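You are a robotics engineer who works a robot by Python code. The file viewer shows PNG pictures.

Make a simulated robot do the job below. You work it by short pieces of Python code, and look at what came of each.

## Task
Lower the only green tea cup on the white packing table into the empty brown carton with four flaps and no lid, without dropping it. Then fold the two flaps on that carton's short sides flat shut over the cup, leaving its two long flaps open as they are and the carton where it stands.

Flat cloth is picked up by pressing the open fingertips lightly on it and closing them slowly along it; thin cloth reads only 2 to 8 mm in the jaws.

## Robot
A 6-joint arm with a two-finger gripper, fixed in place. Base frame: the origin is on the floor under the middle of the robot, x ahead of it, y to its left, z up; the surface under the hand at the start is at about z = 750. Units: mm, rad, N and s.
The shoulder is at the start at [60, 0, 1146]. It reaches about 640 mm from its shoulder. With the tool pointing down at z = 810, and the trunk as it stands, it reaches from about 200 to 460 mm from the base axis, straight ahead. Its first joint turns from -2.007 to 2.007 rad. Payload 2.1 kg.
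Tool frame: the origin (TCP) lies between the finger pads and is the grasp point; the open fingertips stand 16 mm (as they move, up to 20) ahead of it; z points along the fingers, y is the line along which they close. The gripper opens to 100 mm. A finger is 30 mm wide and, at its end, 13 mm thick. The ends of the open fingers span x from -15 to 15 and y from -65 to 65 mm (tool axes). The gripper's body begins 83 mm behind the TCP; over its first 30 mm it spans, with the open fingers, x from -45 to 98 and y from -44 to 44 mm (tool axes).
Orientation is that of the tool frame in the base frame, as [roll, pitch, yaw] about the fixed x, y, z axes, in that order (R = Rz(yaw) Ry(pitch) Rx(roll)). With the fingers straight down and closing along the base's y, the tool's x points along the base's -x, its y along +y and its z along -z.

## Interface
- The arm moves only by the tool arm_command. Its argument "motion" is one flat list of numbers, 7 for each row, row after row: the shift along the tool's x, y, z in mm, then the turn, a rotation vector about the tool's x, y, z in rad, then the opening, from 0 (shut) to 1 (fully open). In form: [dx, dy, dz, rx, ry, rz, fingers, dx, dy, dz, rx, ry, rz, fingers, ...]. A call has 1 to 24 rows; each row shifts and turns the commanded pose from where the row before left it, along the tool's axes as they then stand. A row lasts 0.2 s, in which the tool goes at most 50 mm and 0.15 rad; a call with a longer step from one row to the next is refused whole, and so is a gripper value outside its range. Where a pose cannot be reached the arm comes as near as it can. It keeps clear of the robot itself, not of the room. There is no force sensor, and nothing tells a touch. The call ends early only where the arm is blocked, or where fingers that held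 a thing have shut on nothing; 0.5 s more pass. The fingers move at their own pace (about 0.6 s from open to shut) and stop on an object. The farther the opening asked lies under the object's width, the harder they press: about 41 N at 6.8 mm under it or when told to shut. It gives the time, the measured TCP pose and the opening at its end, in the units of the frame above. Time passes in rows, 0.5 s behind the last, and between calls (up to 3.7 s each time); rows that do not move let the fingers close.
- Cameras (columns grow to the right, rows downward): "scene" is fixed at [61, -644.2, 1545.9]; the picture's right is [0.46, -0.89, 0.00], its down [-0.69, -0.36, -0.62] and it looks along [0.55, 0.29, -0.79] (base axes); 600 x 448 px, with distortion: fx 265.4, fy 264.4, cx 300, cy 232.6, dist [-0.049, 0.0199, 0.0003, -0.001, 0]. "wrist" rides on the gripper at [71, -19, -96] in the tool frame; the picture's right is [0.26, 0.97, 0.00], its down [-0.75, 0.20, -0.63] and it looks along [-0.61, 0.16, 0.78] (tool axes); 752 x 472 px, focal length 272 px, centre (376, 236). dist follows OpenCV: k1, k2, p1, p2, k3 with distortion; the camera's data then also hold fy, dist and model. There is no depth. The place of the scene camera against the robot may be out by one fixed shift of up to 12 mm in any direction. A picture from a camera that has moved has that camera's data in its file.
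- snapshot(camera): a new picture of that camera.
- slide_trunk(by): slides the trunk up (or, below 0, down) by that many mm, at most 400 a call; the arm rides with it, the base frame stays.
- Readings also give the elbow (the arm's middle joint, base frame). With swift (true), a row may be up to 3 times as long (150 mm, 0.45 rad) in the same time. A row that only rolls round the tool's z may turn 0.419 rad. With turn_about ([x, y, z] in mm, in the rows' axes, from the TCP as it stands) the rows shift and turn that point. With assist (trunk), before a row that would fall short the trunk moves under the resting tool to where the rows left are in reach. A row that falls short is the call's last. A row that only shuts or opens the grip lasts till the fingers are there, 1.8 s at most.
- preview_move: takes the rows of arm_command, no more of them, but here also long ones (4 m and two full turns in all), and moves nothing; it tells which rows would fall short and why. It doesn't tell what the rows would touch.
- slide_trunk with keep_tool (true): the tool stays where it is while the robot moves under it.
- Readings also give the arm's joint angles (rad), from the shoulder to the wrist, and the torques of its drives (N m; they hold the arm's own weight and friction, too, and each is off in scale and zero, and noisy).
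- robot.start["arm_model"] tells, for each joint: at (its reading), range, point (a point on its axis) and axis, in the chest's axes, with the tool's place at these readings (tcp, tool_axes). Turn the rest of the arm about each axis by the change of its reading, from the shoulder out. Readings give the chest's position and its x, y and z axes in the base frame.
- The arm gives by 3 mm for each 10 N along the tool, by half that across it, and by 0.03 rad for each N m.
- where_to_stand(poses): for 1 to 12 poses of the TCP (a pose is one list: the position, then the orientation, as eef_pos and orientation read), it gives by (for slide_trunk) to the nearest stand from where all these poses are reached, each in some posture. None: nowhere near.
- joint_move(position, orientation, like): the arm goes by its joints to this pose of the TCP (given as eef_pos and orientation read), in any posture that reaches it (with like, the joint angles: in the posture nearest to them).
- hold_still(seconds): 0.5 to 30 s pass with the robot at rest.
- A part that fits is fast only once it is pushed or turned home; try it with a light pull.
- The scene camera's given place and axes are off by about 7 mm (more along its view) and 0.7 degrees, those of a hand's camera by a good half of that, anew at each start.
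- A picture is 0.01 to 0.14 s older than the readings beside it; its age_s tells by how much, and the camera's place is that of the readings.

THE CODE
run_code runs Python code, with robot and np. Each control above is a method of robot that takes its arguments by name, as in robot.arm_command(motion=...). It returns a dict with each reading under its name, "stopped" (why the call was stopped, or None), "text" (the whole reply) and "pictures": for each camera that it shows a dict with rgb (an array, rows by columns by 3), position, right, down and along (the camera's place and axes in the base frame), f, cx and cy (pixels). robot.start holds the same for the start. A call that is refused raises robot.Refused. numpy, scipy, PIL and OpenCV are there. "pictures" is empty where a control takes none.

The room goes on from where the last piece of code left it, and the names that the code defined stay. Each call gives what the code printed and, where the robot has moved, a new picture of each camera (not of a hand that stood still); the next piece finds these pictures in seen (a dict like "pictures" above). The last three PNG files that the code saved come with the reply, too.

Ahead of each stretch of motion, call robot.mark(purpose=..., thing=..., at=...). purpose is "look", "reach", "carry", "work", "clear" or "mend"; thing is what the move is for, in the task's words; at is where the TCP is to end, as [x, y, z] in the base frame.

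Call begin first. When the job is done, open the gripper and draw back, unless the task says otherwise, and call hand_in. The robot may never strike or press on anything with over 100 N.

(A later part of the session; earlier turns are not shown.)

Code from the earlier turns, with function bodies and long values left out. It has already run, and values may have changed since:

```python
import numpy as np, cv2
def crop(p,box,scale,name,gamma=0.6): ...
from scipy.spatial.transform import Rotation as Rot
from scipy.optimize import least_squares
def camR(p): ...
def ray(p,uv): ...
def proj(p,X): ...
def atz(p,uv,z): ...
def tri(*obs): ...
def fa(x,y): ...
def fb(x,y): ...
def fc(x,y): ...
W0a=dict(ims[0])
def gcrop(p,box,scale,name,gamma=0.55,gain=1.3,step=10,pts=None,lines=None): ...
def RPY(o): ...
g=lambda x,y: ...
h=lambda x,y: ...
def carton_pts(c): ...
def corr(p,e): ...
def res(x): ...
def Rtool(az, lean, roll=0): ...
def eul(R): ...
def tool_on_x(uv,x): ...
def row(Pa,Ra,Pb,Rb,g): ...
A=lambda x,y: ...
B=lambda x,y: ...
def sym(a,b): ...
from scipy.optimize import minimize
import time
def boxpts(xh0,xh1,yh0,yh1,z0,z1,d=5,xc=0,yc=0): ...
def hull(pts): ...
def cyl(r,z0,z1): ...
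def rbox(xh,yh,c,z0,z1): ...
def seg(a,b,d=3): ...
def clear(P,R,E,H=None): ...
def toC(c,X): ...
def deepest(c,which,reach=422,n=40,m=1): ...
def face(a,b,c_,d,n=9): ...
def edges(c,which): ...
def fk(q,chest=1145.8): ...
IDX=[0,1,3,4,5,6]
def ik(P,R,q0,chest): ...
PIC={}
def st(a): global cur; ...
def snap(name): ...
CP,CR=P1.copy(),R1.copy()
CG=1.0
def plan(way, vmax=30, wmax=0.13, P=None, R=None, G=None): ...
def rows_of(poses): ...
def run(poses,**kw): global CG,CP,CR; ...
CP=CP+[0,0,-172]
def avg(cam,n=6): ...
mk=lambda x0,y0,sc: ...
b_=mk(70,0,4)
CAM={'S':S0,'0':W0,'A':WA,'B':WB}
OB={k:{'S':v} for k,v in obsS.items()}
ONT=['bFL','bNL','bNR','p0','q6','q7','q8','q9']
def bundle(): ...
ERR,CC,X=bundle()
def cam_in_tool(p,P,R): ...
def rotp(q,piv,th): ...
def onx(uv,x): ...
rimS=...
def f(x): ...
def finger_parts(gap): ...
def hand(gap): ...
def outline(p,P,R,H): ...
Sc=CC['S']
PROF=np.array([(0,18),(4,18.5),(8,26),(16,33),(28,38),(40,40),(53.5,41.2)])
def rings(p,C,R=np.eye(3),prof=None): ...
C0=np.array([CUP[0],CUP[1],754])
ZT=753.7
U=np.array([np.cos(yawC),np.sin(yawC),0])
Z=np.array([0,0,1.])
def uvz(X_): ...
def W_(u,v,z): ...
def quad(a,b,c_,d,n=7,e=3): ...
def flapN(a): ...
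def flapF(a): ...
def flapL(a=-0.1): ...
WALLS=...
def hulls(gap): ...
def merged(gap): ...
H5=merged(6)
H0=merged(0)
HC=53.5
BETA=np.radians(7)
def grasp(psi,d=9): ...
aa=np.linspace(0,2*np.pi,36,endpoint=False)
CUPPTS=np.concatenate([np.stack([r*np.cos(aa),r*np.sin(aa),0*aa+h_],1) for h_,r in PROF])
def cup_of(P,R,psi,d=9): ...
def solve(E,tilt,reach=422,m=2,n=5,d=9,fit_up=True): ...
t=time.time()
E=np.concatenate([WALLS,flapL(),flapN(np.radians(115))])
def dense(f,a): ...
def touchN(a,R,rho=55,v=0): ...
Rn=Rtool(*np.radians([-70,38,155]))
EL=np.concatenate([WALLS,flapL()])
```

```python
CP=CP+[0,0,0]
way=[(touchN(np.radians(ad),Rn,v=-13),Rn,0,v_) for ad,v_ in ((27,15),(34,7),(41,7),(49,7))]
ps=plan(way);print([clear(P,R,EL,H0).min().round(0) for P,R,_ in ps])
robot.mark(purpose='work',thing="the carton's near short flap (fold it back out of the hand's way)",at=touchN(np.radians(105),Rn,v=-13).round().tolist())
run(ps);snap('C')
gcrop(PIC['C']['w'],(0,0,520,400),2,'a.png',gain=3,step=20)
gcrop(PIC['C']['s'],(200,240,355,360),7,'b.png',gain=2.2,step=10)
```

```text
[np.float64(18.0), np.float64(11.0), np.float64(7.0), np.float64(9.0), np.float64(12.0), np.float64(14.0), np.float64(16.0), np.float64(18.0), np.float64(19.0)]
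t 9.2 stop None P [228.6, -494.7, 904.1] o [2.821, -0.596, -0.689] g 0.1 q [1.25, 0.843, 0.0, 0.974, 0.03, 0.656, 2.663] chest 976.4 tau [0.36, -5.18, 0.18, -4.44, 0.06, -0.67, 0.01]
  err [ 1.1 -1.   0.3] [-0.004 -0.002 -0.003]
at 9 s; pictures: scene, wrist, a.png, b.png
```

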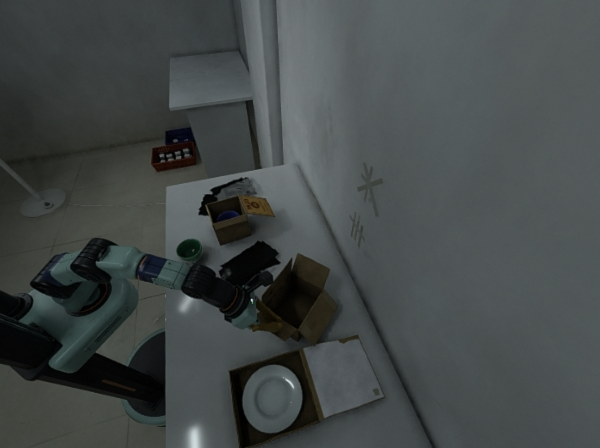

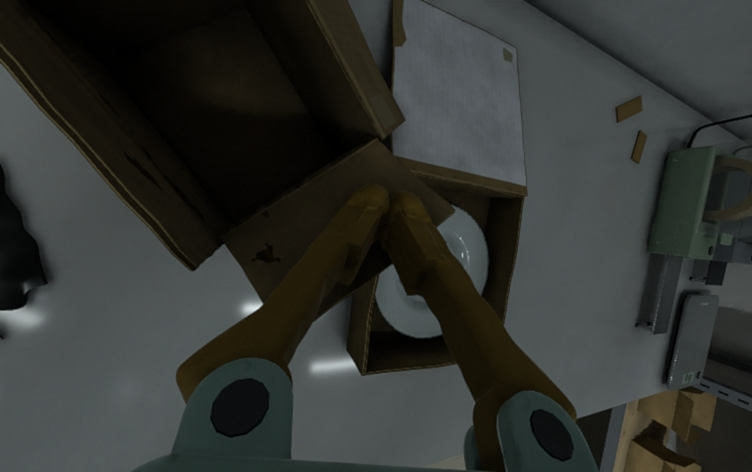

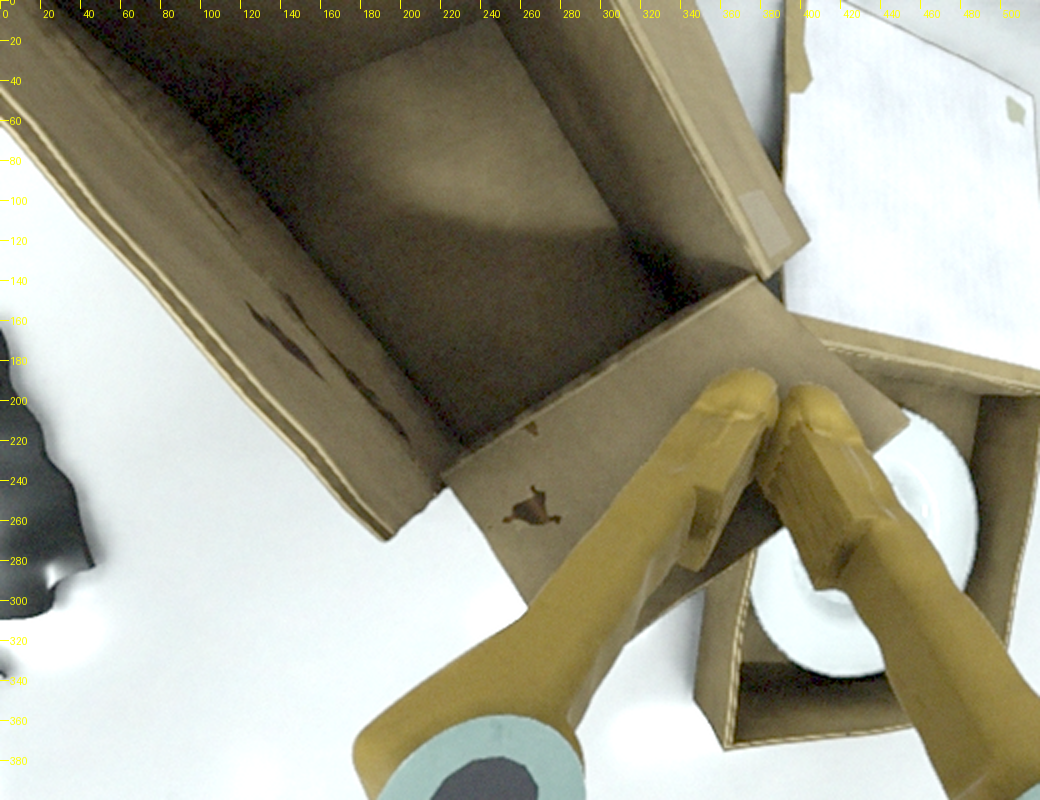

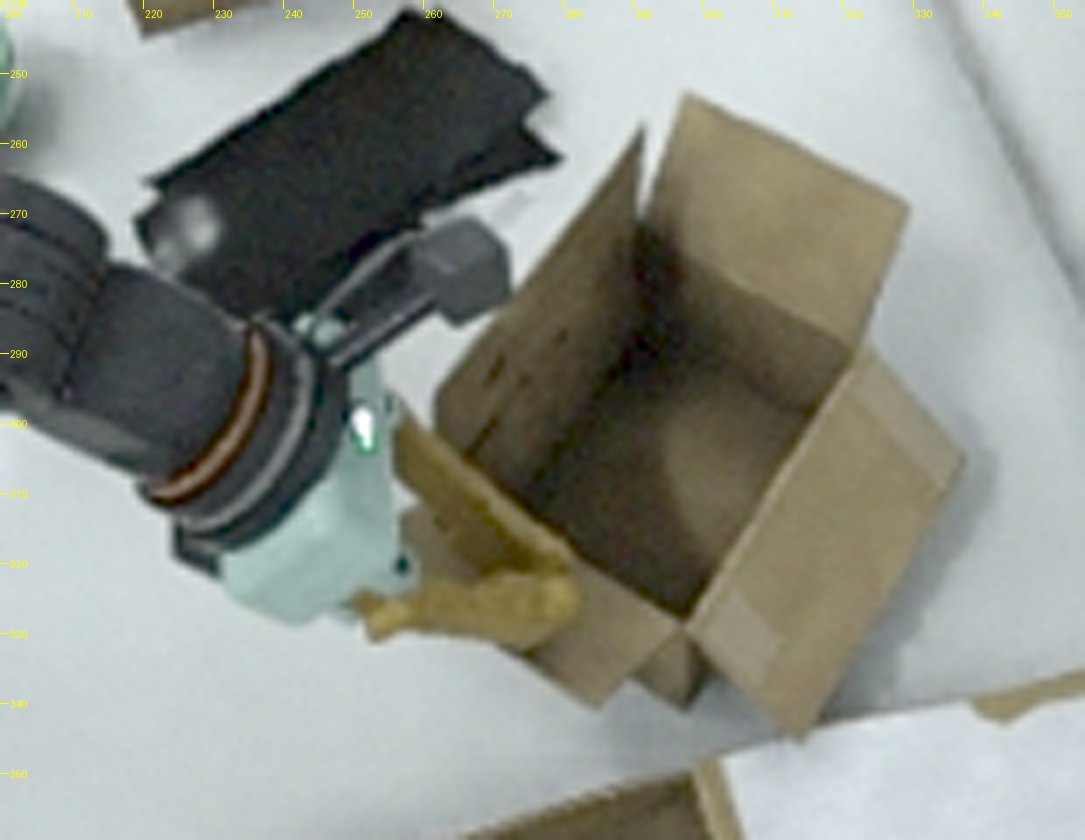

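```python
def wc(p): return corr(p,ERR[6:12])
def flapang(p,uv,f='N',v=-53):
    sg=-1 if f=='N' else 1
    r=least_squares(lambda a:proj(p,W_(sg*(69+69*np.sin(a[0])),v,849+69*np.cos(a[0])))[0]-uv,[0.8]);return np.degrees(r.x).round(1),r.fun.round(1)
print(flapang(wc(PIC['C']['w']),mk(0,0,2)(910,423)),flapang(Sc,mk(200,240,7)(596,711)))
def chk(name):
    snap(name);ks=['lFL','lNL','sFL','sFR','tFR','lFR','lNR','tNR','bNR']
    gcrop(PIC[name]['s'],(200,240,355,360),7,'b.png',gain=2.2,step=10,pts=[OB[k]['S'] for k in ks])
    gcrop(PIC[name]['w'],(0,0,600,472),2,'a.png',gain=3,step=20,pts=proj(wc(PIC[name]['w']),[X[k] for k in ks]))
run(plan([(touchN(np.radians(ad),Rn,v=-13,rho=53),Rn,0,8) for ad in (56,63,70,76)]));chk('D')
```

```text
(array([48.9]), array([-2. , -0.8])) (array([47.4]), array([0.5, 0.2]))
t 10.5 stop None P [210.5, -493.8, 882.4] o [2.823, -0.596, -0.691] g 0.1 q [1.295, 0.827, 0.0, 1.117, 0.089, 0.534, 2.576] chest 976.4 tau [-0.26, -5.75, -0.07, -4.11, -0.01, -0.73, 0.06]
  err [ 0.2 -1.2  0.2] [-0.002 -0.003 -0.003]
at 11 s; pictures: scene, wrist, b.png, a.png
```

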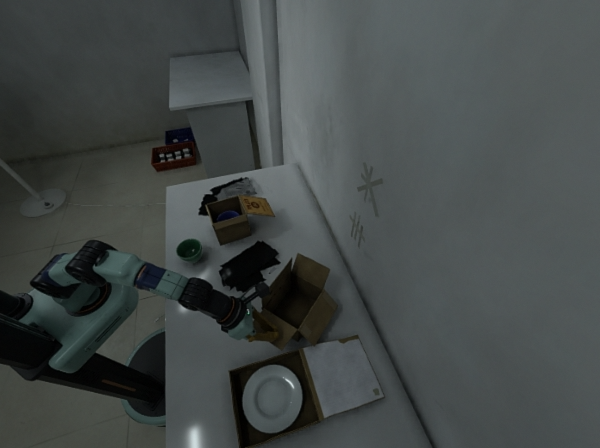

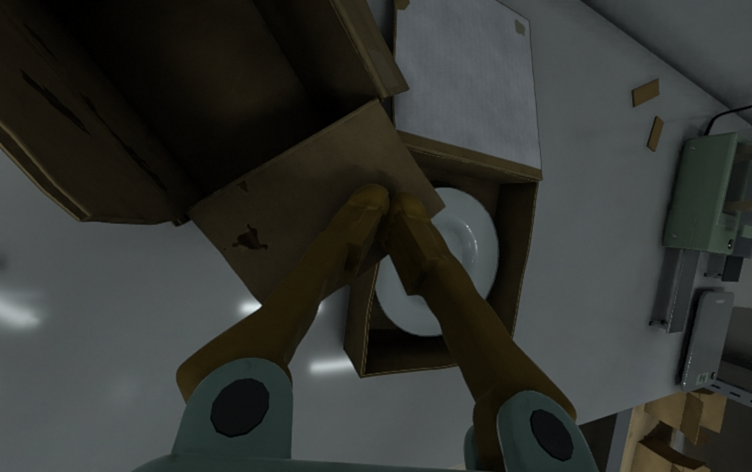

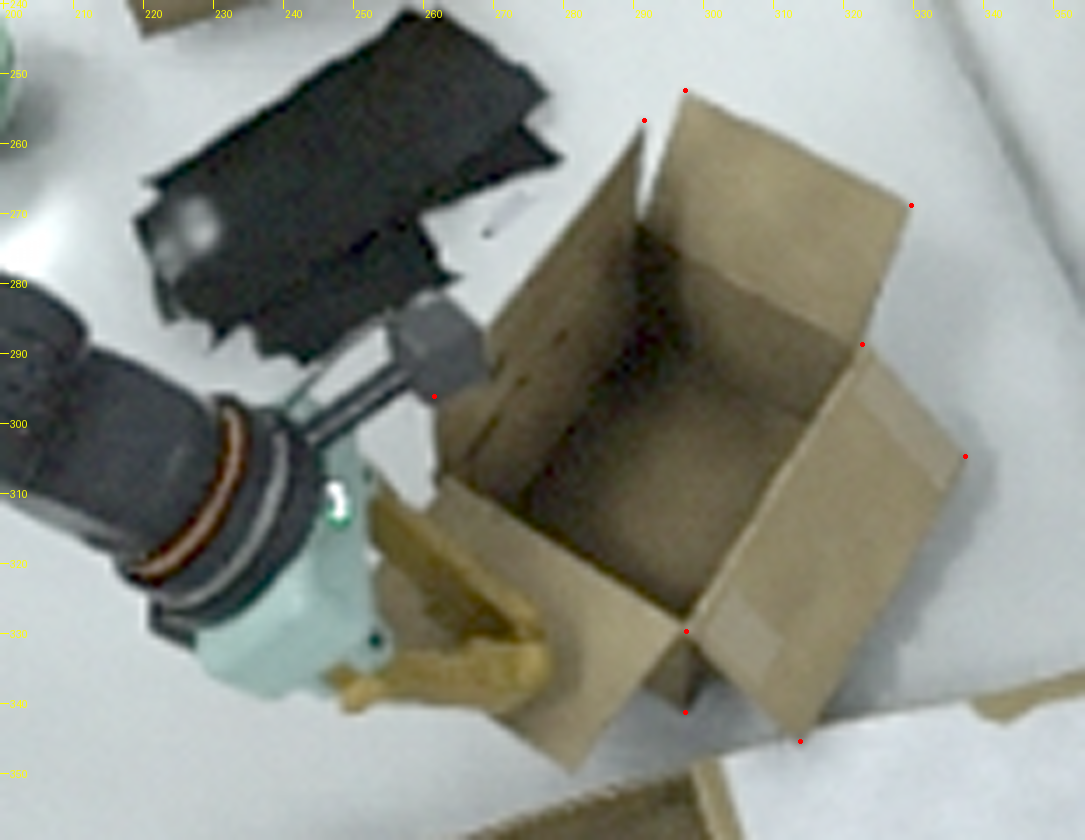

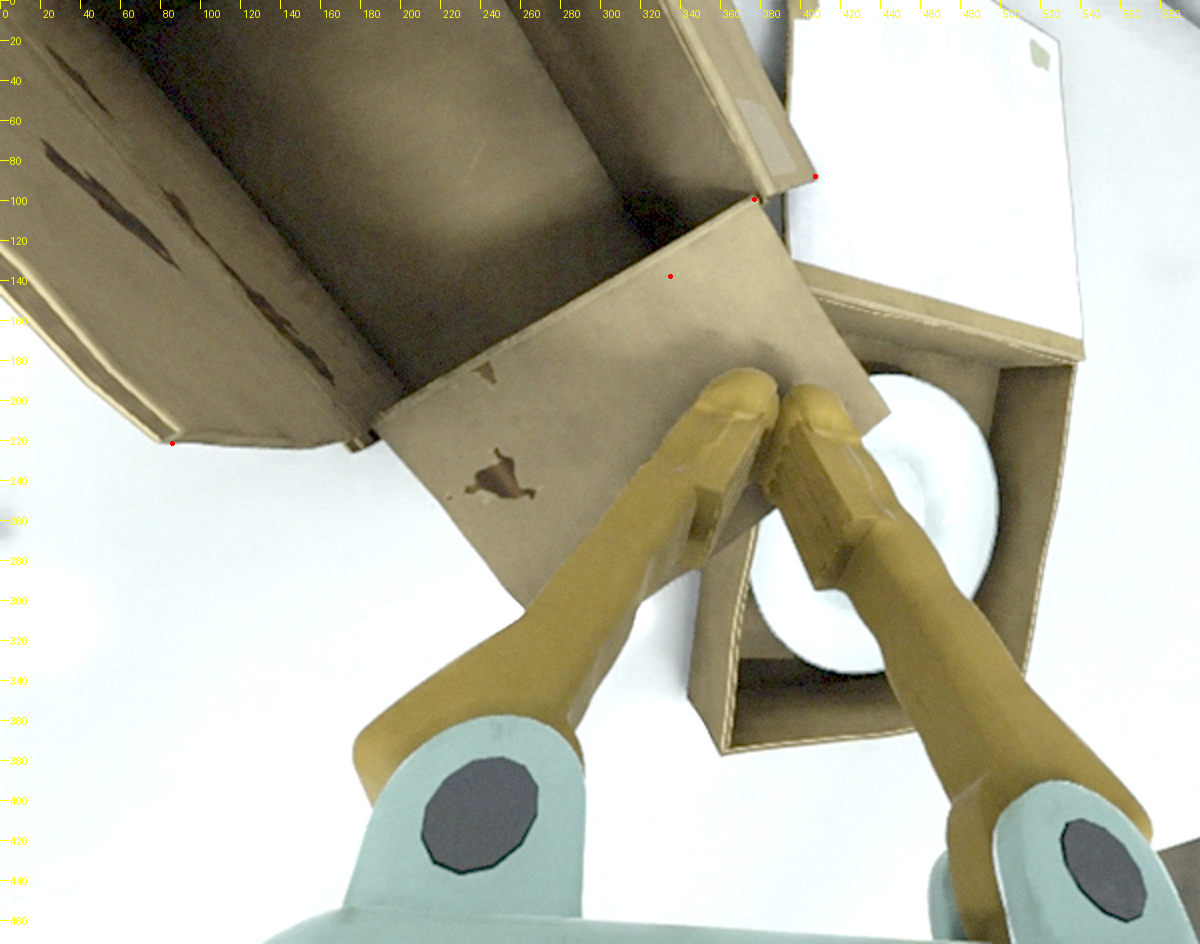

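```python
print(flapang(wc(PIC['D']['w']),mk(0,0,2)(891,412)),flapang(Sc,mk(200,240,7)(573,775)))
ps=plan([(touchN(np.radians(ad),Rn,v=-13,rho=50),Rn,0,9) for ad in (83,90,96,102)]);print([clear(P,R,EL,H0).min().round(0) for P,R,_ in ps])
run(ps);chk('E')
```

```text
(array([75.2]), array([0.3, 0.8])) (array([74.7]), array([0.5, 0.1]))
[np.float64(21.0), np.float64(23.0), np.float64(21.0), np.float64(19.0)]
t 11.7 stop None P [206.2, -494.0, 857.7] o [2.821, -0.597, -0.691] g 0.1 q [1.306, 0.86, 0.0, 1.176, 0.12, 0.443, 2.534] chest 976.4 tau [0.22, -5.93, -0.04, -3.86, 0.09, -0.76, 0.0]
  err [-0.2 -1.7 -0.9] [-0.004 -0.003 -0.005]
at 12 s; pictures: scene, wrist, b.png, a.png
```

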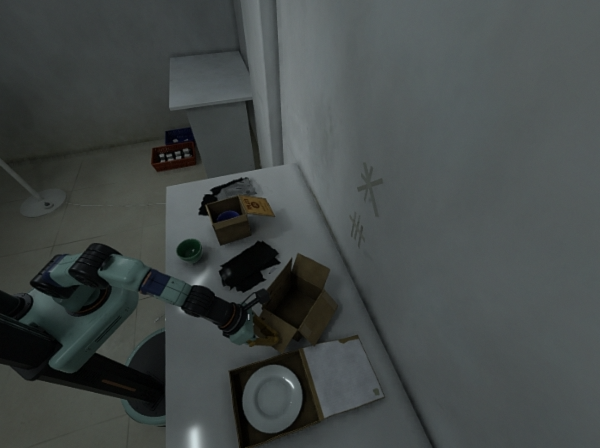

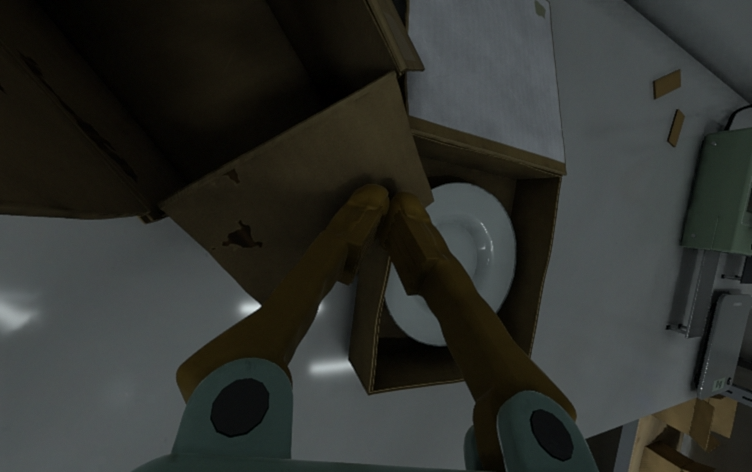

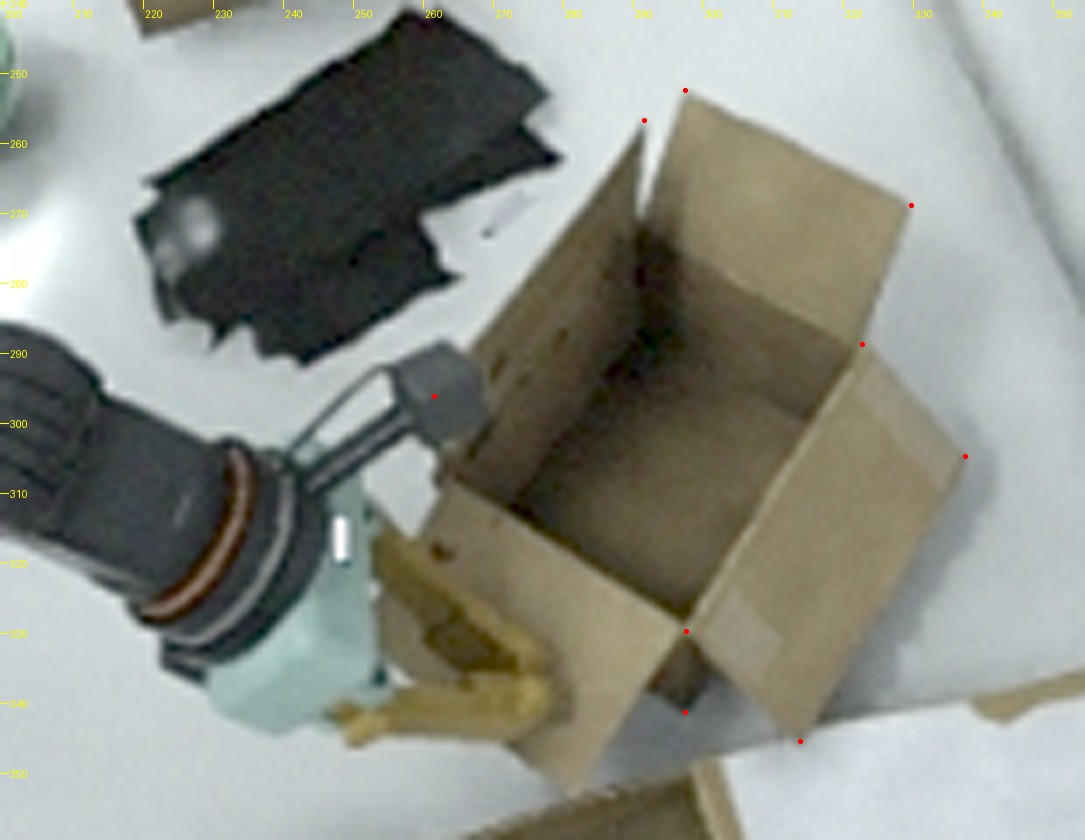

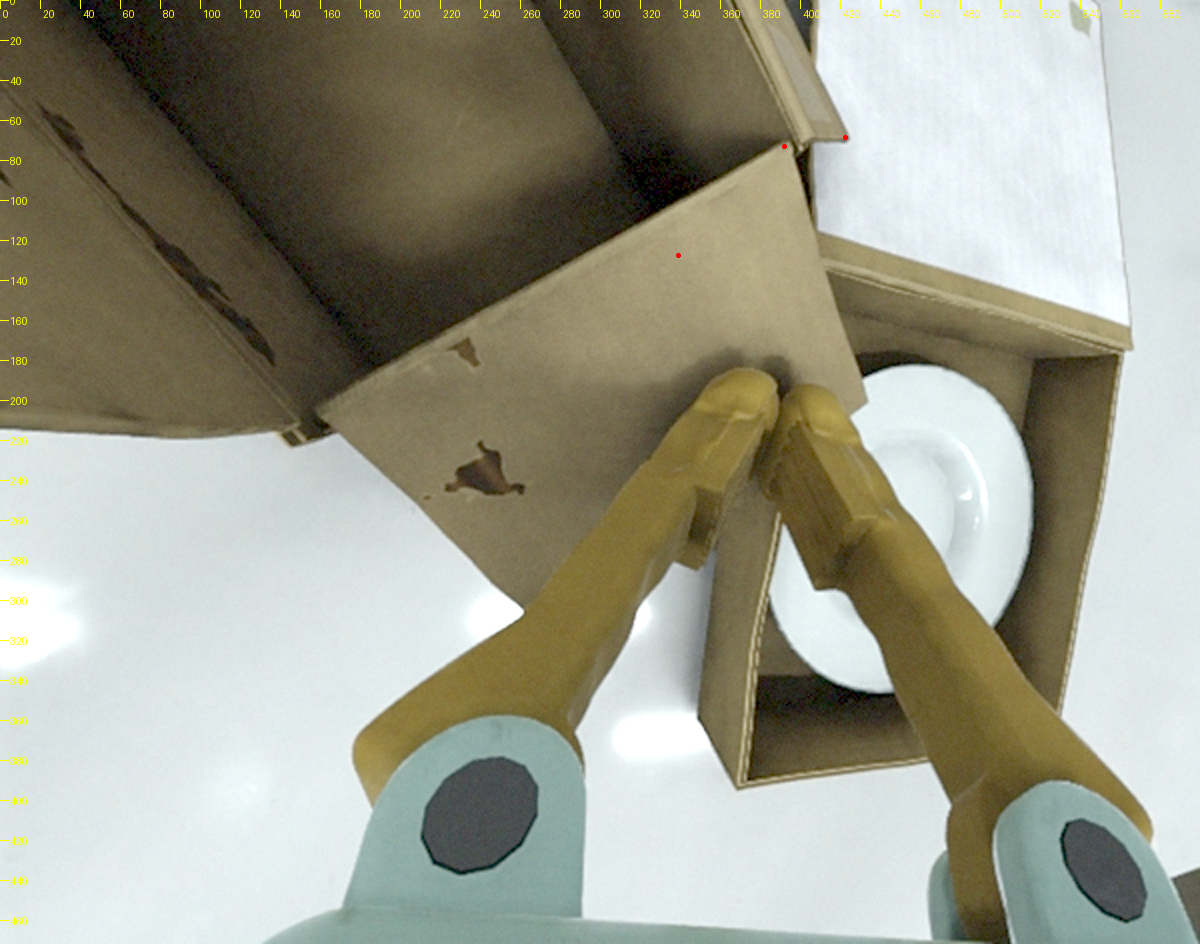

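```python
print(flapang(wc(PIC['E']['w']),mk(0,0,2)(868,404)),flapang(Sc,mk(200,240,7)(572,797)))
from scipy.interpolate import CubicSpline
from scipy.spatial.transform import RotationSpline
def smooth(way,vmax=35,wmax=0.13,ease=True,n=None):
    Ps=np.array([CP]+[w[0] for w in way],float);Rs=[CR]+[w[1] for w in way];Gs=[CG]+[w[2] for w in way]
    d=[max(np.linalg.norm(Ps[i+1]-Ps[i])/vmax,Rot.from_matrix(Rs[i].T@Rs[i+1]).magnitude()/wmax) for i in range(len(way))]
    T=np.r_[0,np.cumsum(d)];cs_=CubicSpline(T,Ps,bc_type='natural');rs=RotationSpline(T,Rot.from_matrix(Rs))
    n=n or int(np.ceil(T[-1]))+(2 if ease else 0)
    w=np.ones(n)
    if ease and n>=4: w[[0,-1]]=0.4;w[[1,-2]]=0.8
    ts=np.cumsum(w)/w.sum()*T[-1]
    return [(cs_(t),rs(t).as_matrix(),float(np.interp(t,T,Gs))) for t in ts]
def audit(ps,E,H=None,show=True):
    q=np.array(cur['joint angles']);ch=cur['chest position'][2];Pp,Rp=CP,CR
    for P,R,g_ in ps:
        q,e=ik(P,R,q,ch);H_=H or hulls(g_*100);cl=clear(P,R,E,H_)
        if show: print(P.round(0),'step',round(np.linalg.norm(P-Pp)),round(Rot.from_matrix(Rp.T@R).magnitude(),2),'g',round(g_,2),'q',q[IDX].round(2),round(e,1),'clr',cl.min().round(1),list(H_)[cl.argmin()])
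        Pp,Rp=P,R
PSI=np.radians(57)
def grasp_world(C,az,psi=PSI,d=9):
    pg,Rg=grasp(psi,d);Rz=Rot.from_euler('z',az-np.pi).as_matrix();return C+Rz@pg,Rz@Rg
AZG=np.radians(25)
PG,RG=grasp_world(C0,AZG);print(PG,RG)
aa2=np.linspace(0,2*np.pi,90,endpoint=False)
RIM=np.concatenate([np.stack([r*np.cos(aa2),r*np.sin(aa2),0*aa2+h_],1) for h_,r in [(53.5,41),(53.5,38.5),(47,40.5),(47,37.7),(40,40),(40,37),(33,39),(33,36)]])
for gp in (6,16,24,30): print(gp,dict(zip(hulls(gp),clear(PG,RG,C0+RIM,hulls(gp)).round(1).tolist())))
EALL=np.concatenate([WALLS,flapL(),flapN(np.radians(101)),flapF(0.5)])
ps=smooth([([200,-470,893],Rtool(*np.radians([-62,40,158])),0),([255,-320,910],Rtool(*np.radians([-25,47,170])),0.15),(PG+[0,0,60],RG,0.26)],vmax=40)
audit(ps,np.r_[EALL,C0+RIM]);print(robot.preview_move(motion=rows_of(ps))['text'])
```

```text
(array([102.]), array([-0.3,  1.1])) (array([91.]), array([ 0.4, -0.1]))
[ 351.596 -122.023  811.8  ] [[ 0.537  0.419  0.732]
 [ 0.138 -0.9    0.415]
 [ 0.832 -0.122 -0.541]]
6 {'t+': 1.2, 't-': 1.9, 'p+': 3.7, 'p-': 3.0, 'm+': 16.5, 'm-': 7.9, 'h+': 58.0, 'h-': 18.9, 'ear': 38.7, 'body': 55.7, 'fl': 87.7, 'wr': 121.7, 'cam': 78.4, 'con': 55.7, 'stalk': 104.6}
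16 {'t+': 5.6, 't-': 6.1, 'p+': 6.6, 'p-': 5.9, 'm+': 18.7, 'm-': 10.0, 'h+': 58.7, 'h-': 19.1, 'ear': 38.7, 'body': 55.7, 'fl': 87.7, 'wr': 121.7, 'cam': 78.4, 'con': 55.7, 'stalk': 104.6}
24 {'t+': 9.3, 't-': 9.3, 'p+': 9.4, 'p-': 7.7, 'm+': 21.2, 'm-': 11.0, 'h+': 59.0, 'h-': 19.4, 'ear': 38.7, 'body': 55.7, 'fl': 87.7, 'wr': 121.7, 'cam': 78.4, 'con': 55.7, 'stalk': 104.6}
30 {'t+': 12.2, 't-': 11.7, 'p+': 11.4, 'p-': 8.5, 'm+': 23.5, 'm-': 11.2, 'h+': 59.1, 'h-': 20.1, 'ear': 38.7, 'body': 55.7, 'fl': 87.7, 'wr': 121.7, 'cam': 78.4, 'con': 55.7, 'stalk': 104.6}
[ 203. -485.  872.] step 15 0.04 g 0.0 q [1.33 0.79 1.26 0.23 0.44 2.4 ] 0.0 clr 13.7 t-
[ 200. -468.  895.] step 28 0.08 g 0.0 q [1.36 0.67 1.39 0.44 0.45 2.13] 0.0 clr 30.2 p+
[ 203. -441.  912.] step 33 0.11 g 0.04 q [1.4  0.53 1.55 0.7  0.48 1.82] 0.0 clr 29.9 p-
[ 215. -408.  919.] step 36 0.12 g 0.07 q [1.41 0.43 1.72 0.92 0.52 1.53] 0.0 clr 35.3 t-
[ 230. -371.  918.] step 40 0.12 g 0.1 q [1.41 0.35 1.88 1.1  0.58 1.28] 0.0 clr 36.7 p-
[ 248. -334.  912.] step 42 0.13 g 0.14 q [1.39 0.3  2.01 1.22 0.65 1.1 ] 0.0 clr 62.7 p-
[ 266. -298.  906.] step 40 0.12 g 0.16 q [1.36 0.27 2.11 1.29 0.72 0.97] 0.0 clr 87.2 p-
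[ 282. -265.  900.] step 37 0.12 g 0.18 q [1.32 0.27 2.17 1.31 0.78 0.89] 0.0 clr 117.5 p-
[ 297. -235.  894.] step 34 0.12 g 0.19 q [1.28 0.28 2.21 1.32 0.84 0.84] 0.0 clr 98.1 p+
[ 311. -206.  889.] step 32 0.12 g 0.21 q [1.23 0.31 2.22 1.32 0.9  0.8 ] 0.0 clr 66.1 p+
[ 324. -179.  883.] step 31 0.12 g 0.22 q [1.17 0.36 2.22 1.31 0.95 0.77] 0.0 clr 45.4 p+
[ 337. -153.  878.] step 30 0.12 g 0.24 q [1.11 0.41 2.2  1.31 1.   0.74] 0.0 clr 41.8 p+
[ 347. -132.  874.] step 23 0.09 g 0.25 q [1.05 0.46 2.18 1.31 1.04 0.72] 0.0 clr 39.3 p+
[ 352. -122.  872.] step 12 0.05 g 0.26 q [1.02 0.49 2.17 1.31 1.06 0.71] 0.0 clr 37.2 p-
every row is in reach
at 12 s; pictures: scene, wrist
```

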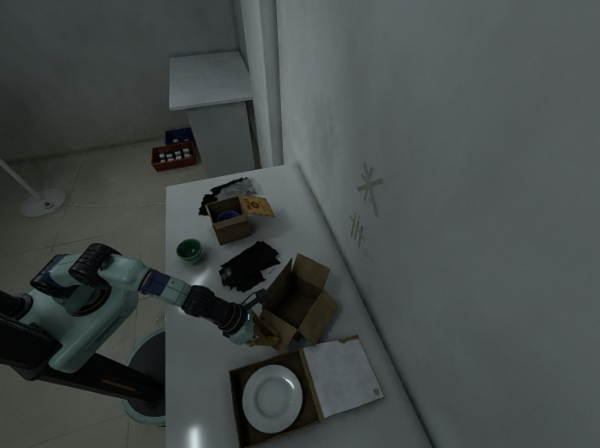

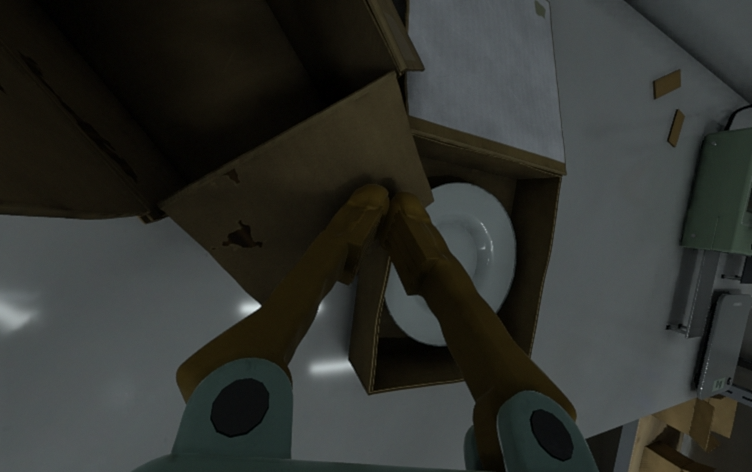

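```python
robot.mark(purpose='reach',thing='green tea cup',at=PG.round().tolist())
run(ps);snap('F');PIC['F']['w']=avg('wrist')
gcrop(PIC['F']['w'],(100,50,560,400),3,'a.png',gain=2.2,step=20,lines=rings(wc(PIC['F']['w']),C0,prof=PROF[-1:]))
gcrop(PIC['F']['s'],(160,200,355,360),6,'b.png',gain=2.2,step=10)
```

```text
t 15.0 stop None P [352.7, -122.8, 872.3] o [-2.924, -0.984, 0.252] g 25.3 q [1.018, 0.482, 0.0, 2.161, 1.304, 1.058, 0.726] chest 976.4 tau [-0.42, -3.31, 0.11, -2.05, 0.49, 0.87, 0.02]
  err [ 1.1 -0.8  0.5] [-0.002 -0.001 -0.002]
at 15 s; pictures: scene, wrist, a.png, b.png
```

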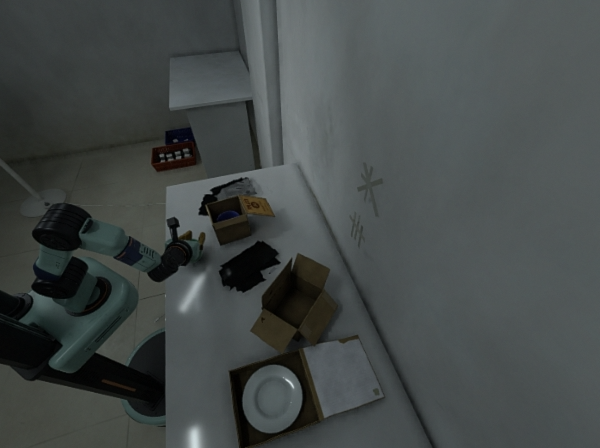

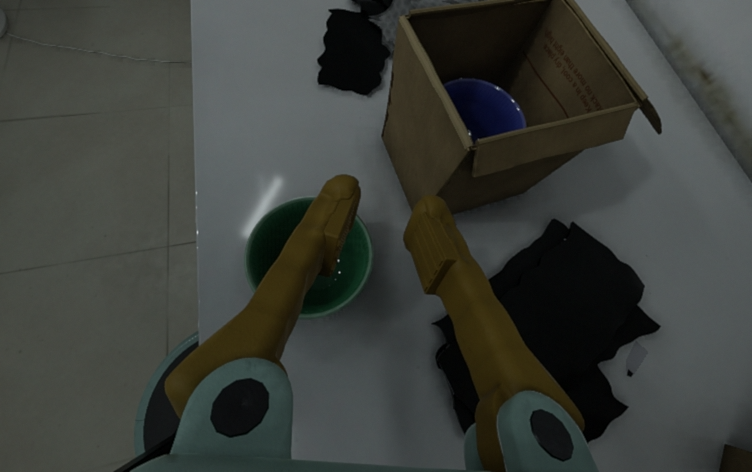

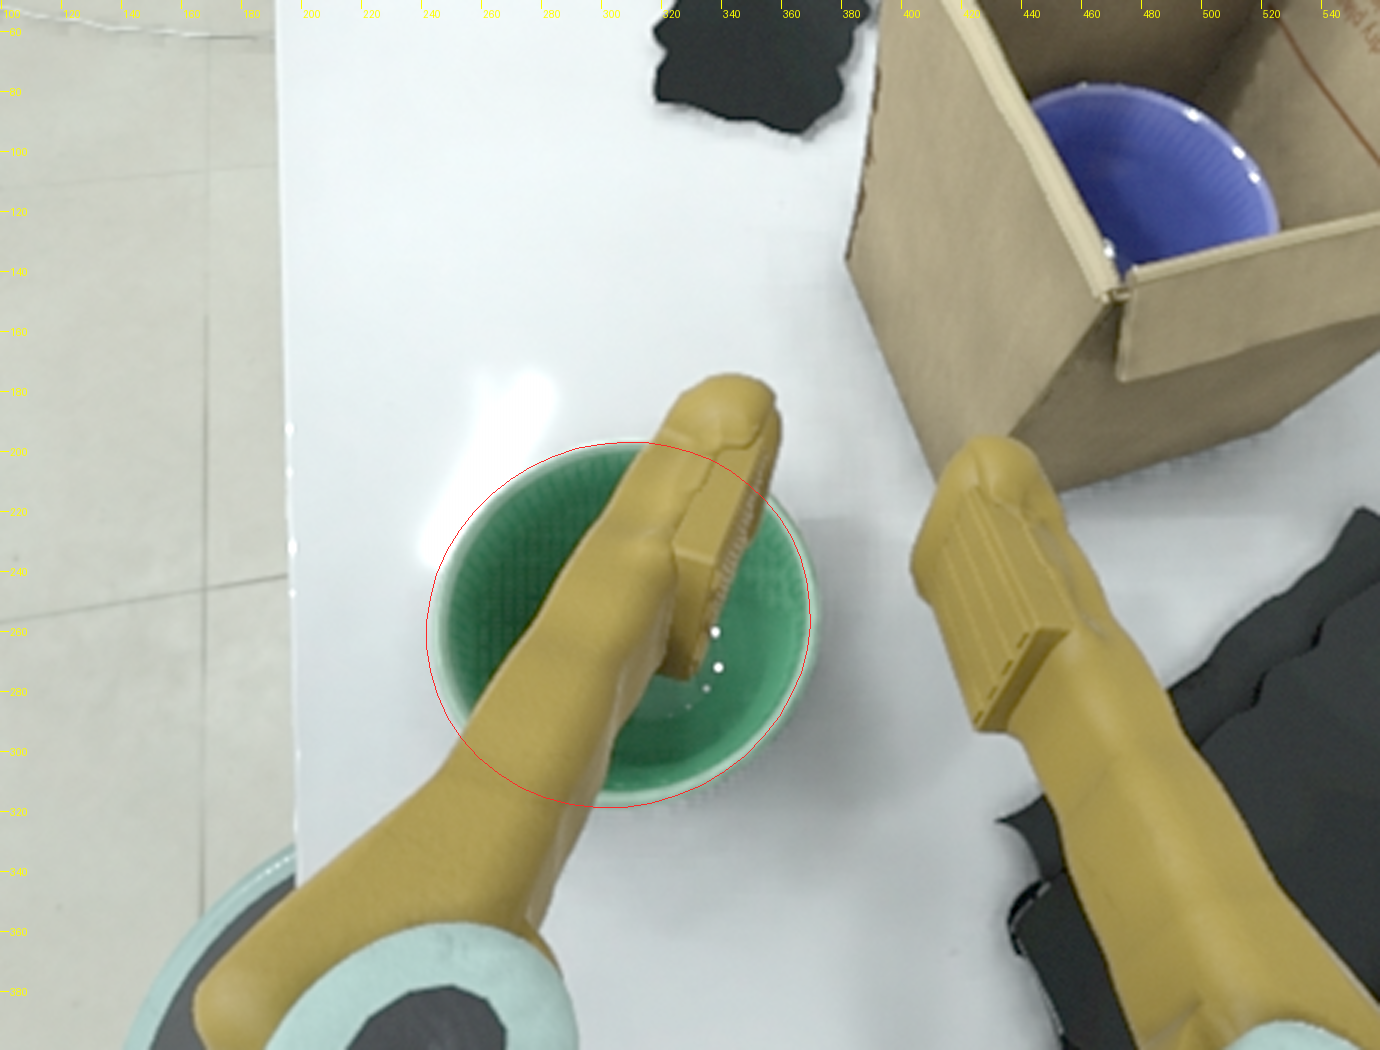

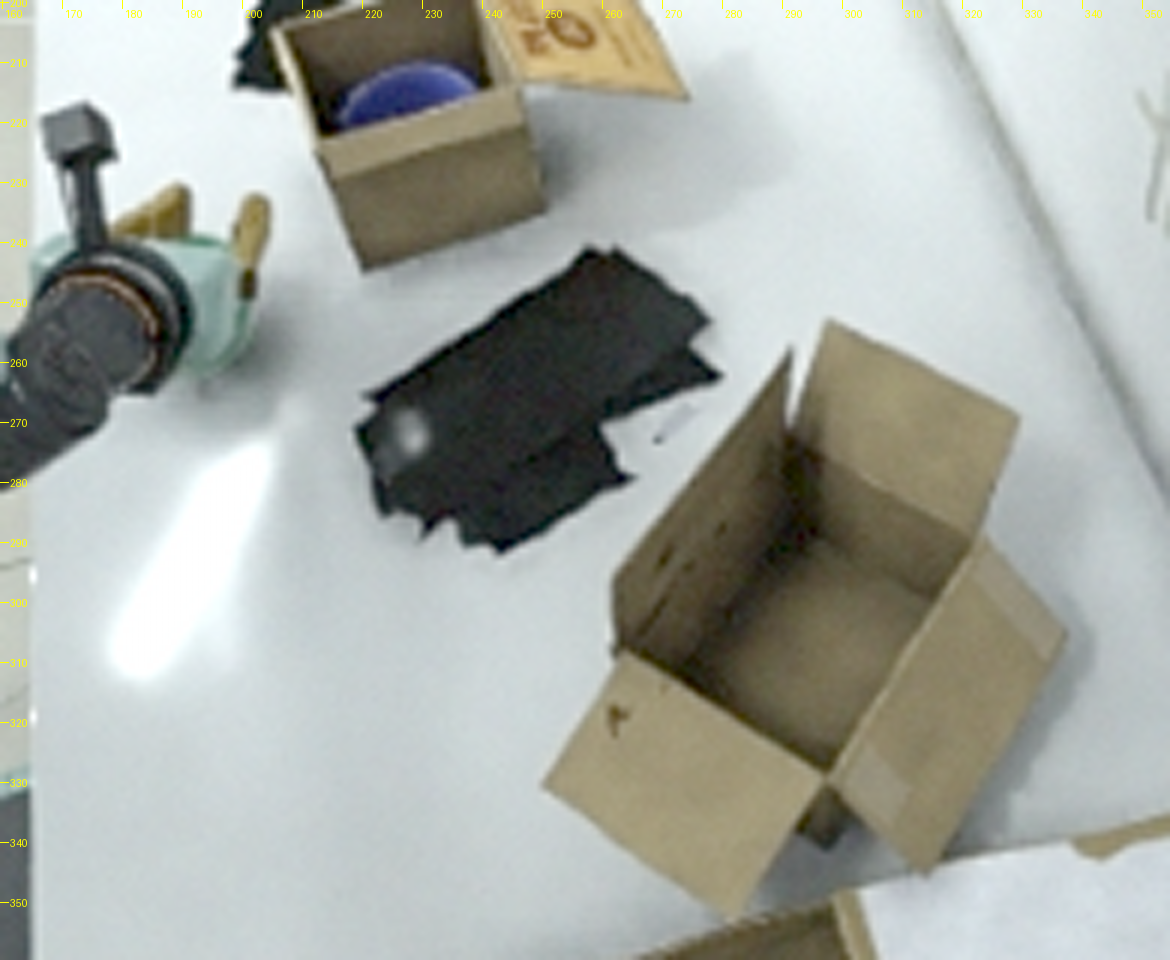

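```python
m2=mk(0,0,2);f3=mk(100,50,3);s6=mk(160,200,6)
for k in 'CDEF': CAM[k]=PIC[k]['w']
OB['lNL'].update(C=m2(388,541),D=m2(170,442))
OB['lNR'].update(C=m2(811,240),D=m2(817,179),E=m2(848,140))
OB['tNR'].update(C=m2(755,277),D=m2(754,198),E=m2(787,142))
OB['hNL']={'C':m2(441,474),'D':m2(372,421),'E':m2(314,408),'S':s6(624,652)}
OB['wNL']={'B':b_(686,956),'D':m2(354,452),'E':m2(292,447)}
OB['iFR']['C']=m2(495,17)
OB['q5'].update(C=m2(724,751),D=m2(722,756),E=m2(737,789))
OB['q8'].update(C=m2(692,697),D=m2(686,694),E=m2(697,715))
OB['q3'].update(C=m2(1016,110),D=m2(1039,54))
OB['q2'].update(C=m2(1033,95),D=m2(1059,41))
OB['q4'].update(D=m2(1083,342),E=m2(1129,328))
def blob(p,uv,r=20):
    x,y=int(uv[0]),int(uv[1]);im=p['rgb'][y-r:y+r+1,x-r:x+r+1].astype(float);m=(im[...,0]-im[...,2])>12
    n,lab=cv2.connectedComponents(m.astype(np.uint8));ys,xs=np.nonzero(lab==lab[r,r]);return (x-r+xs.mean(),y-r+ys.mean())
for k,a,b in (('A',(491,168),(500,192)),('B',(570,157),(578,188)),('C',(628,108),(639,147)),('D',(645,92),(655,133)),('E',(667,83),(676,127))):
    OB['q6'][k]=blob(CAM[k],a);OB['q7'][k]=blob(CAM[k],b)
OB['p3']['F']=(660,326.5);OB['p4']['F']=(628,406.5);OB['p5']['F']=(629.5,374.5);OB['p1']['F']=(400,15.5)
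OB['r1']={'0':fc(793,412),'F':f3(845,260)};OB['r2']={'0':fc(629,401),'F':f3(1272,428),'S':s6(547,211)};ONT+=['r1','r2']
OB['r3']={'0':fc(680,229),'F':f3(995,820),'S':s6(359,396)}
ERR,CC,X=bundle();Sc=CC['S']
```

```text
[-1.304  3.362  2.917 -0.004  0.009 -0.01  -2.872 -0.059 -0.052  0.004  0.001  0.003  2.818] [2.829 2.752 2.375 0.003 0.003 0.003 0.992 0.88  1.272 0.002 0.002 0.002 2.337]
lFL [ 400.4 -448.1  931.8] [0.9 1.1 2.1] {'S': [0.2, 0.2], '0': [-0.1, 0.1], 'A': [-0.2, 0.2]}
lNL [ 264.7 -437.8  932.3] [0.8 0.9 1.6] {'S': [-0.1, -0.0], 'B': [-0.0, -0.0], 'C': [0.0, 0.0], 'D': [-0.0, -0.0]}
tFL [ 403.2 -443.7  854.4] [1.3 1.5 2.7] {'S': [0.2, -1.3], '0': [0.1, -0.5]}
sFL [ 434.9 -447.1  908.1] [1.1 1.1 2.2] {'S': [0.0, 0.0], '0': [-0.0, 0.1], 'A': [0.0, 0.1]}
sFR [ 426.8 -551.4  912.3] [1.6 1.5 3.1] {'S': [0.1, -0.1], 'A': [-0.0, 0.1]}
tFR [ 391.5 -550.7  853.7] [1.1 1.6 2.5] {'S': [-0.5, -0.0], '0': [0.1, 0.0], 'A': [0.5, -0.2]}
lFR [ 389.4 -605.1  803.7] [1.2 1.7 2.6] {'S': [-0.0, 0.1], 'A': [0.0, 0.1], 'B': [-0.0, -0.1]}
lNR [ 252.5 -594.9  804.4] [0.9 1.6 2.4] {'S': [-0.1, 0.5], 'A': [0.4, 0.4], 'B': [-0.0, 0.5], 'C': [-0.5, 0.1], 'D': [0.2, -0.2], 'E': [-0.2, -0.5]}
tNR [ 257.7 -542.3  850. ] [0.8 1.3 2.2] {'S': [-0.2, -0.3], 'A': [-0.3, 0.3], 'B': [-0.2, -0.2], 'C': [-0.0, -0.6], 'D': [0.6, -0.2], 'E': [-0.1, 0.8]}
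sNR [ 223.6 -537.6  909.3] [1.  1.2 1.9] {'S': [-0.1, 0.2], 'A': [-0.4, 0.2], 'B': [0.1, -0.2]}
bNR [ 255.7 -544.3  752.8] [1.5 1.6 2.4] {'S': [-0.0, -0.0]}
bNL [ 264.2 -431.1  752.8] [1.5 1.6 2.4] {'S': [0.0, -0.0]}
bFL [ 402.  -441.9  752.8] [1.5 1.7 2.4] {'0': [0.0, 0.0]}
iFR [ 396.3 -557.3  741.6] [1.8 1.9 4.5] {'A': [0.4, -0.0], 'B': [-0.0, 0.0], 'C': [-0.1, 0.0]}
p0 [ 423.9 -135.4  752.8] [1.6 1.2 2.4] {'S': [-0.0, 0.2], '0': [-0.0, 0.2]}
p1 [480.8 -55.3 869.4] [2.5 1.4 2.3] {'S': [0.1, -0.0], '0': [0.3, -0.3], 'F': [0.1, -0.0]}
p2 [ 593.1 -267.3  814. ] [2.7 1.3 3.2] {'S': [0.0, -0.3], '0': [-0.0, -0.3]}
p3 [ 462.1 -367.6  753.1] [1.2 1.2 2.4] {'S': [0.3, 0.2], '0': [-0.4, -0.0], 'A': [-1.2, -0.2], 'F': [-0.2, 0.6]}
p4 [ 382.8 -357.3  753.4] [0.9 0.8 2.2] {'S': [0.0, -0.1], '0': [-0.2, 0.7], 'A': [-0.5, -1.0], 'B': [0.1, 0.3], 'F': [-0.2, 0.3]}
p5 [ 408.6 -353.7  752. ] [0.9 0.8 2.2] {'S': [-0.1, 0.1], '0': [0.9, -0.2], 'A': [0.5, 0.1], 'B': [-0.0, 0.0], 'F': [0.4, -0.5]}
p6 [334.5 -85.5 800.7] [1.9 1.8 5.3] {'S': [-0.3, 0.4], '0': [-0.1, 0.3]}
q1 [ 354.9 -690.1  752.9] [1.2 2.  2.9] {'S': [-0.0, -0.0], 'A': [0.1, -0.0], 'B': [-0.0, 0.0]}
q2 [ 237.3 -808.8  754.8] [1.4 2.4 2.5] {'S': [-0.1, -0.0], 'A': [0.2, -0.3], 'B': [0.3, 0.2], 'C': [0.1, 0.2], 'D': [-0.4, -0.2]}
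q3 [ 237.6 -783.8  760.5] [1.3 2.3 2.5] {'S': [0.1, -0.3], 'A': [0.3, -0.1], 'B': [0.1, -0.2], 'C': [-0.4, 0.0], 'D': [0.2, 0.4]}
q4 [ 118.8 -685.6  802.5] [1.4 1.7 2.1] {'S': [-0.1, 0.1], 'A': [0.0, 0.0], 'B': [-0.0, 0.5], 'D': [-0.4, -0.5], 'E': [0.3, 0.0]}
q5 [  97.4 -429.9  800.9] [1.2 0.9 2.2] {'S': [-0.0, -0.0], 'A': [0.5, 0.2], 'B': [-0.0, -0.2], 'C': [0.2, 0.0], 'D': [-0.3, -0.3], 'E': [-0.0, 0.3]}
q6 [  51.9 -992.7  752.8] [2.4 3.7 2.4] {'A': [0.1, -0.1], 'B': [-0.0, -0.0], 'C': [-0.1, 0.1], 'D': [-0.1, 0.1], 'E': [0.1, -0.1]}
q7 [ -18.8 -993.8  752.8] [2.7 3.7 2.4] {'A': [0.1, -0.1], 'B': [-0.1, 0.1], 'C': [-0.0, 0.0], 'D': [-0.1, 0.1], 'E': [0.1, -0.1]}
q8 [  98.2 -430.3  752.7] [1.5 0.9 2.4] {'A': [-0.1, -0.1], 'B': [-0.1, -0.9], 'C': [0.2, -0.3], 'D': [0.4, 0.3], 'E': [-0.5, 0.6]}
q9 [-183.4 -521.4  752.8] [3.  1.6 2.4] {'A': [0.0, 0.0], 'B': [-0.0, -0.0]}
hNL [ 265.6 -434.8  851.2] [0.7 1.  2.8] {'C': [0.1, 0.0], 'D': [-0.4, 0.2], 'E': [0.2, -0.1], 'S': [0.2, -0.2]}
wNL [ 262.2 -428.8  854.3] [0.7 0.9 2.3] {'B': [-0.1, 0.0], 'D': [0.3, 0.2], 'E': [-0.2, -0.2]}
r1 [484.2 -55.6 752.8] [2.  1.2 2.4] {'0': [0.0, -1.0], 'F': [0.1, -0.3]}
r2 [ 514.  -208.3  753. ] [1.8 1.  2.4] {'0': [-0.1, -0.1], 'F': [-0.1, -0.1], 'S': [0.2, 0.1]}
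r3 [ 351.3 -188.8  753.1] [1.  0.8 2.9] {'0': [-0.1, 0.3], 'F': [-0.1, 0.1], 'S': [0.0, 0.0]}
at 15 s; pictures: none, as the robot has not moved
```

```python
from scipy.ndimage import map_coordinates, gaussian_filter
gcrop(PIC['F']['w'],(235,185,385,330),7,'a.png',gain=2.2,gamma=0.8,step=10)
gcrop(W0a,(375,95,447,167),14,'b.png',gain=2.2,gamma=0.8,step=10)
```

```text
at 15 s; pictures: a.png, b.png
```

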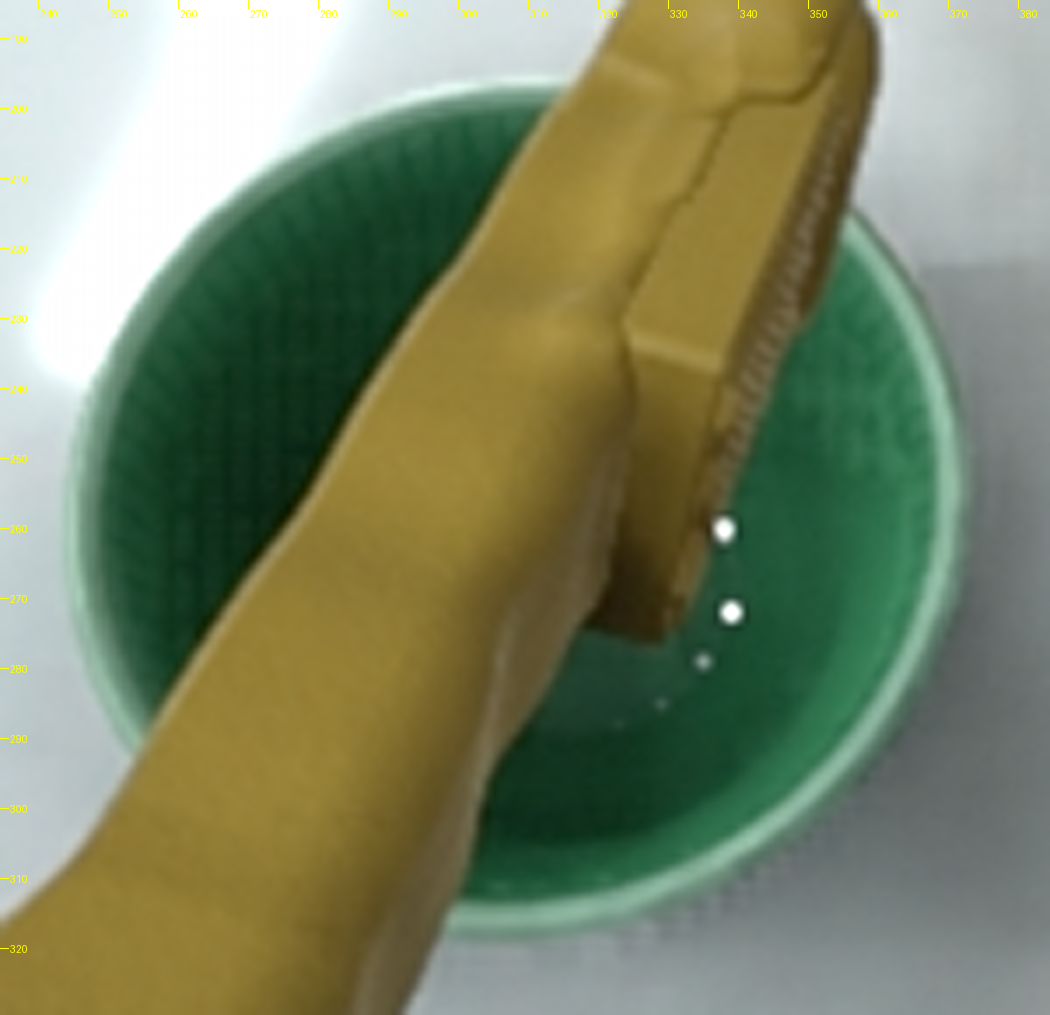

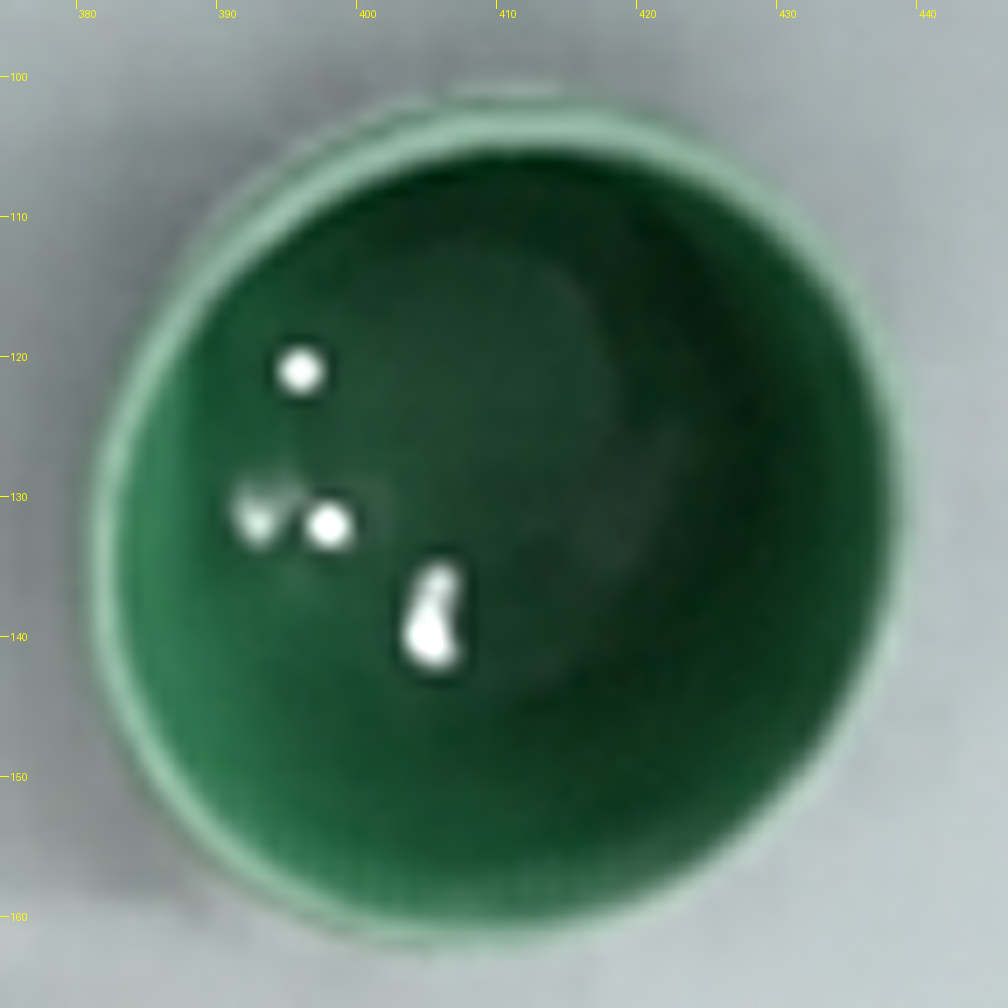

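```python
f7=mk(235,185,7);w14=mk(375,95,14)
RIMOBS={'F':[f7(*q) for q in [(540,84),(400,102),(280,155),(180,243),(100,375),(69,520),(85,650),(130,748),(460,937),(620,928),(770,850),(890,720),(952,590),(966,480),(935,320),(870,222)]],
 '0':[w14(*q) for q in [(520,102),(700,141),(830,258),(896,410),(906,540),(860,710),(750,850),(600,928),(450,950),(280,905),(150,785),(88,600),(110,420),(200,262),(350,142)]],'S':rimS}
def fitrim():
    def f(x): return [(np.linalg.norm(atz(CC[c],uv,x[2])[:2]-x[:2])-x[3])/{'0':.7,'S':1.5}.get(c,.35) for c,L in RIMOBS.items() for uv in L]
    o=least_squares(f,[333,-85,802,39]);print('cup',o.x,np.sqrt(np.diag(np.linalg.inv(o.jac.T@o.jac))),np.round(o.fun,1));return o.x
CUP=fitrim()
```

```text
cup [336.68  -85.134 806.387  41.688] [0.188 0.243 0.818 0.185] [-0.5  0.5  1.   0.3 -0.3 -0.2  0.1  0.3 -0.1  1.4 -0.5 -1.9 -0.8 -0.4  1.2  1.1  0.9  0.5 -0.9 -1.7 -1.4 -0.4  0.3 -0.5 -0.3  0.1  0.1 -0.1  0.   0.3  1.1
  0.  -1.  -1.1  0.2  1.2  0.8 -0.4 -0.2  0.1 -0.2]
at 15 s; pictures: none, as the robot has not moved
```

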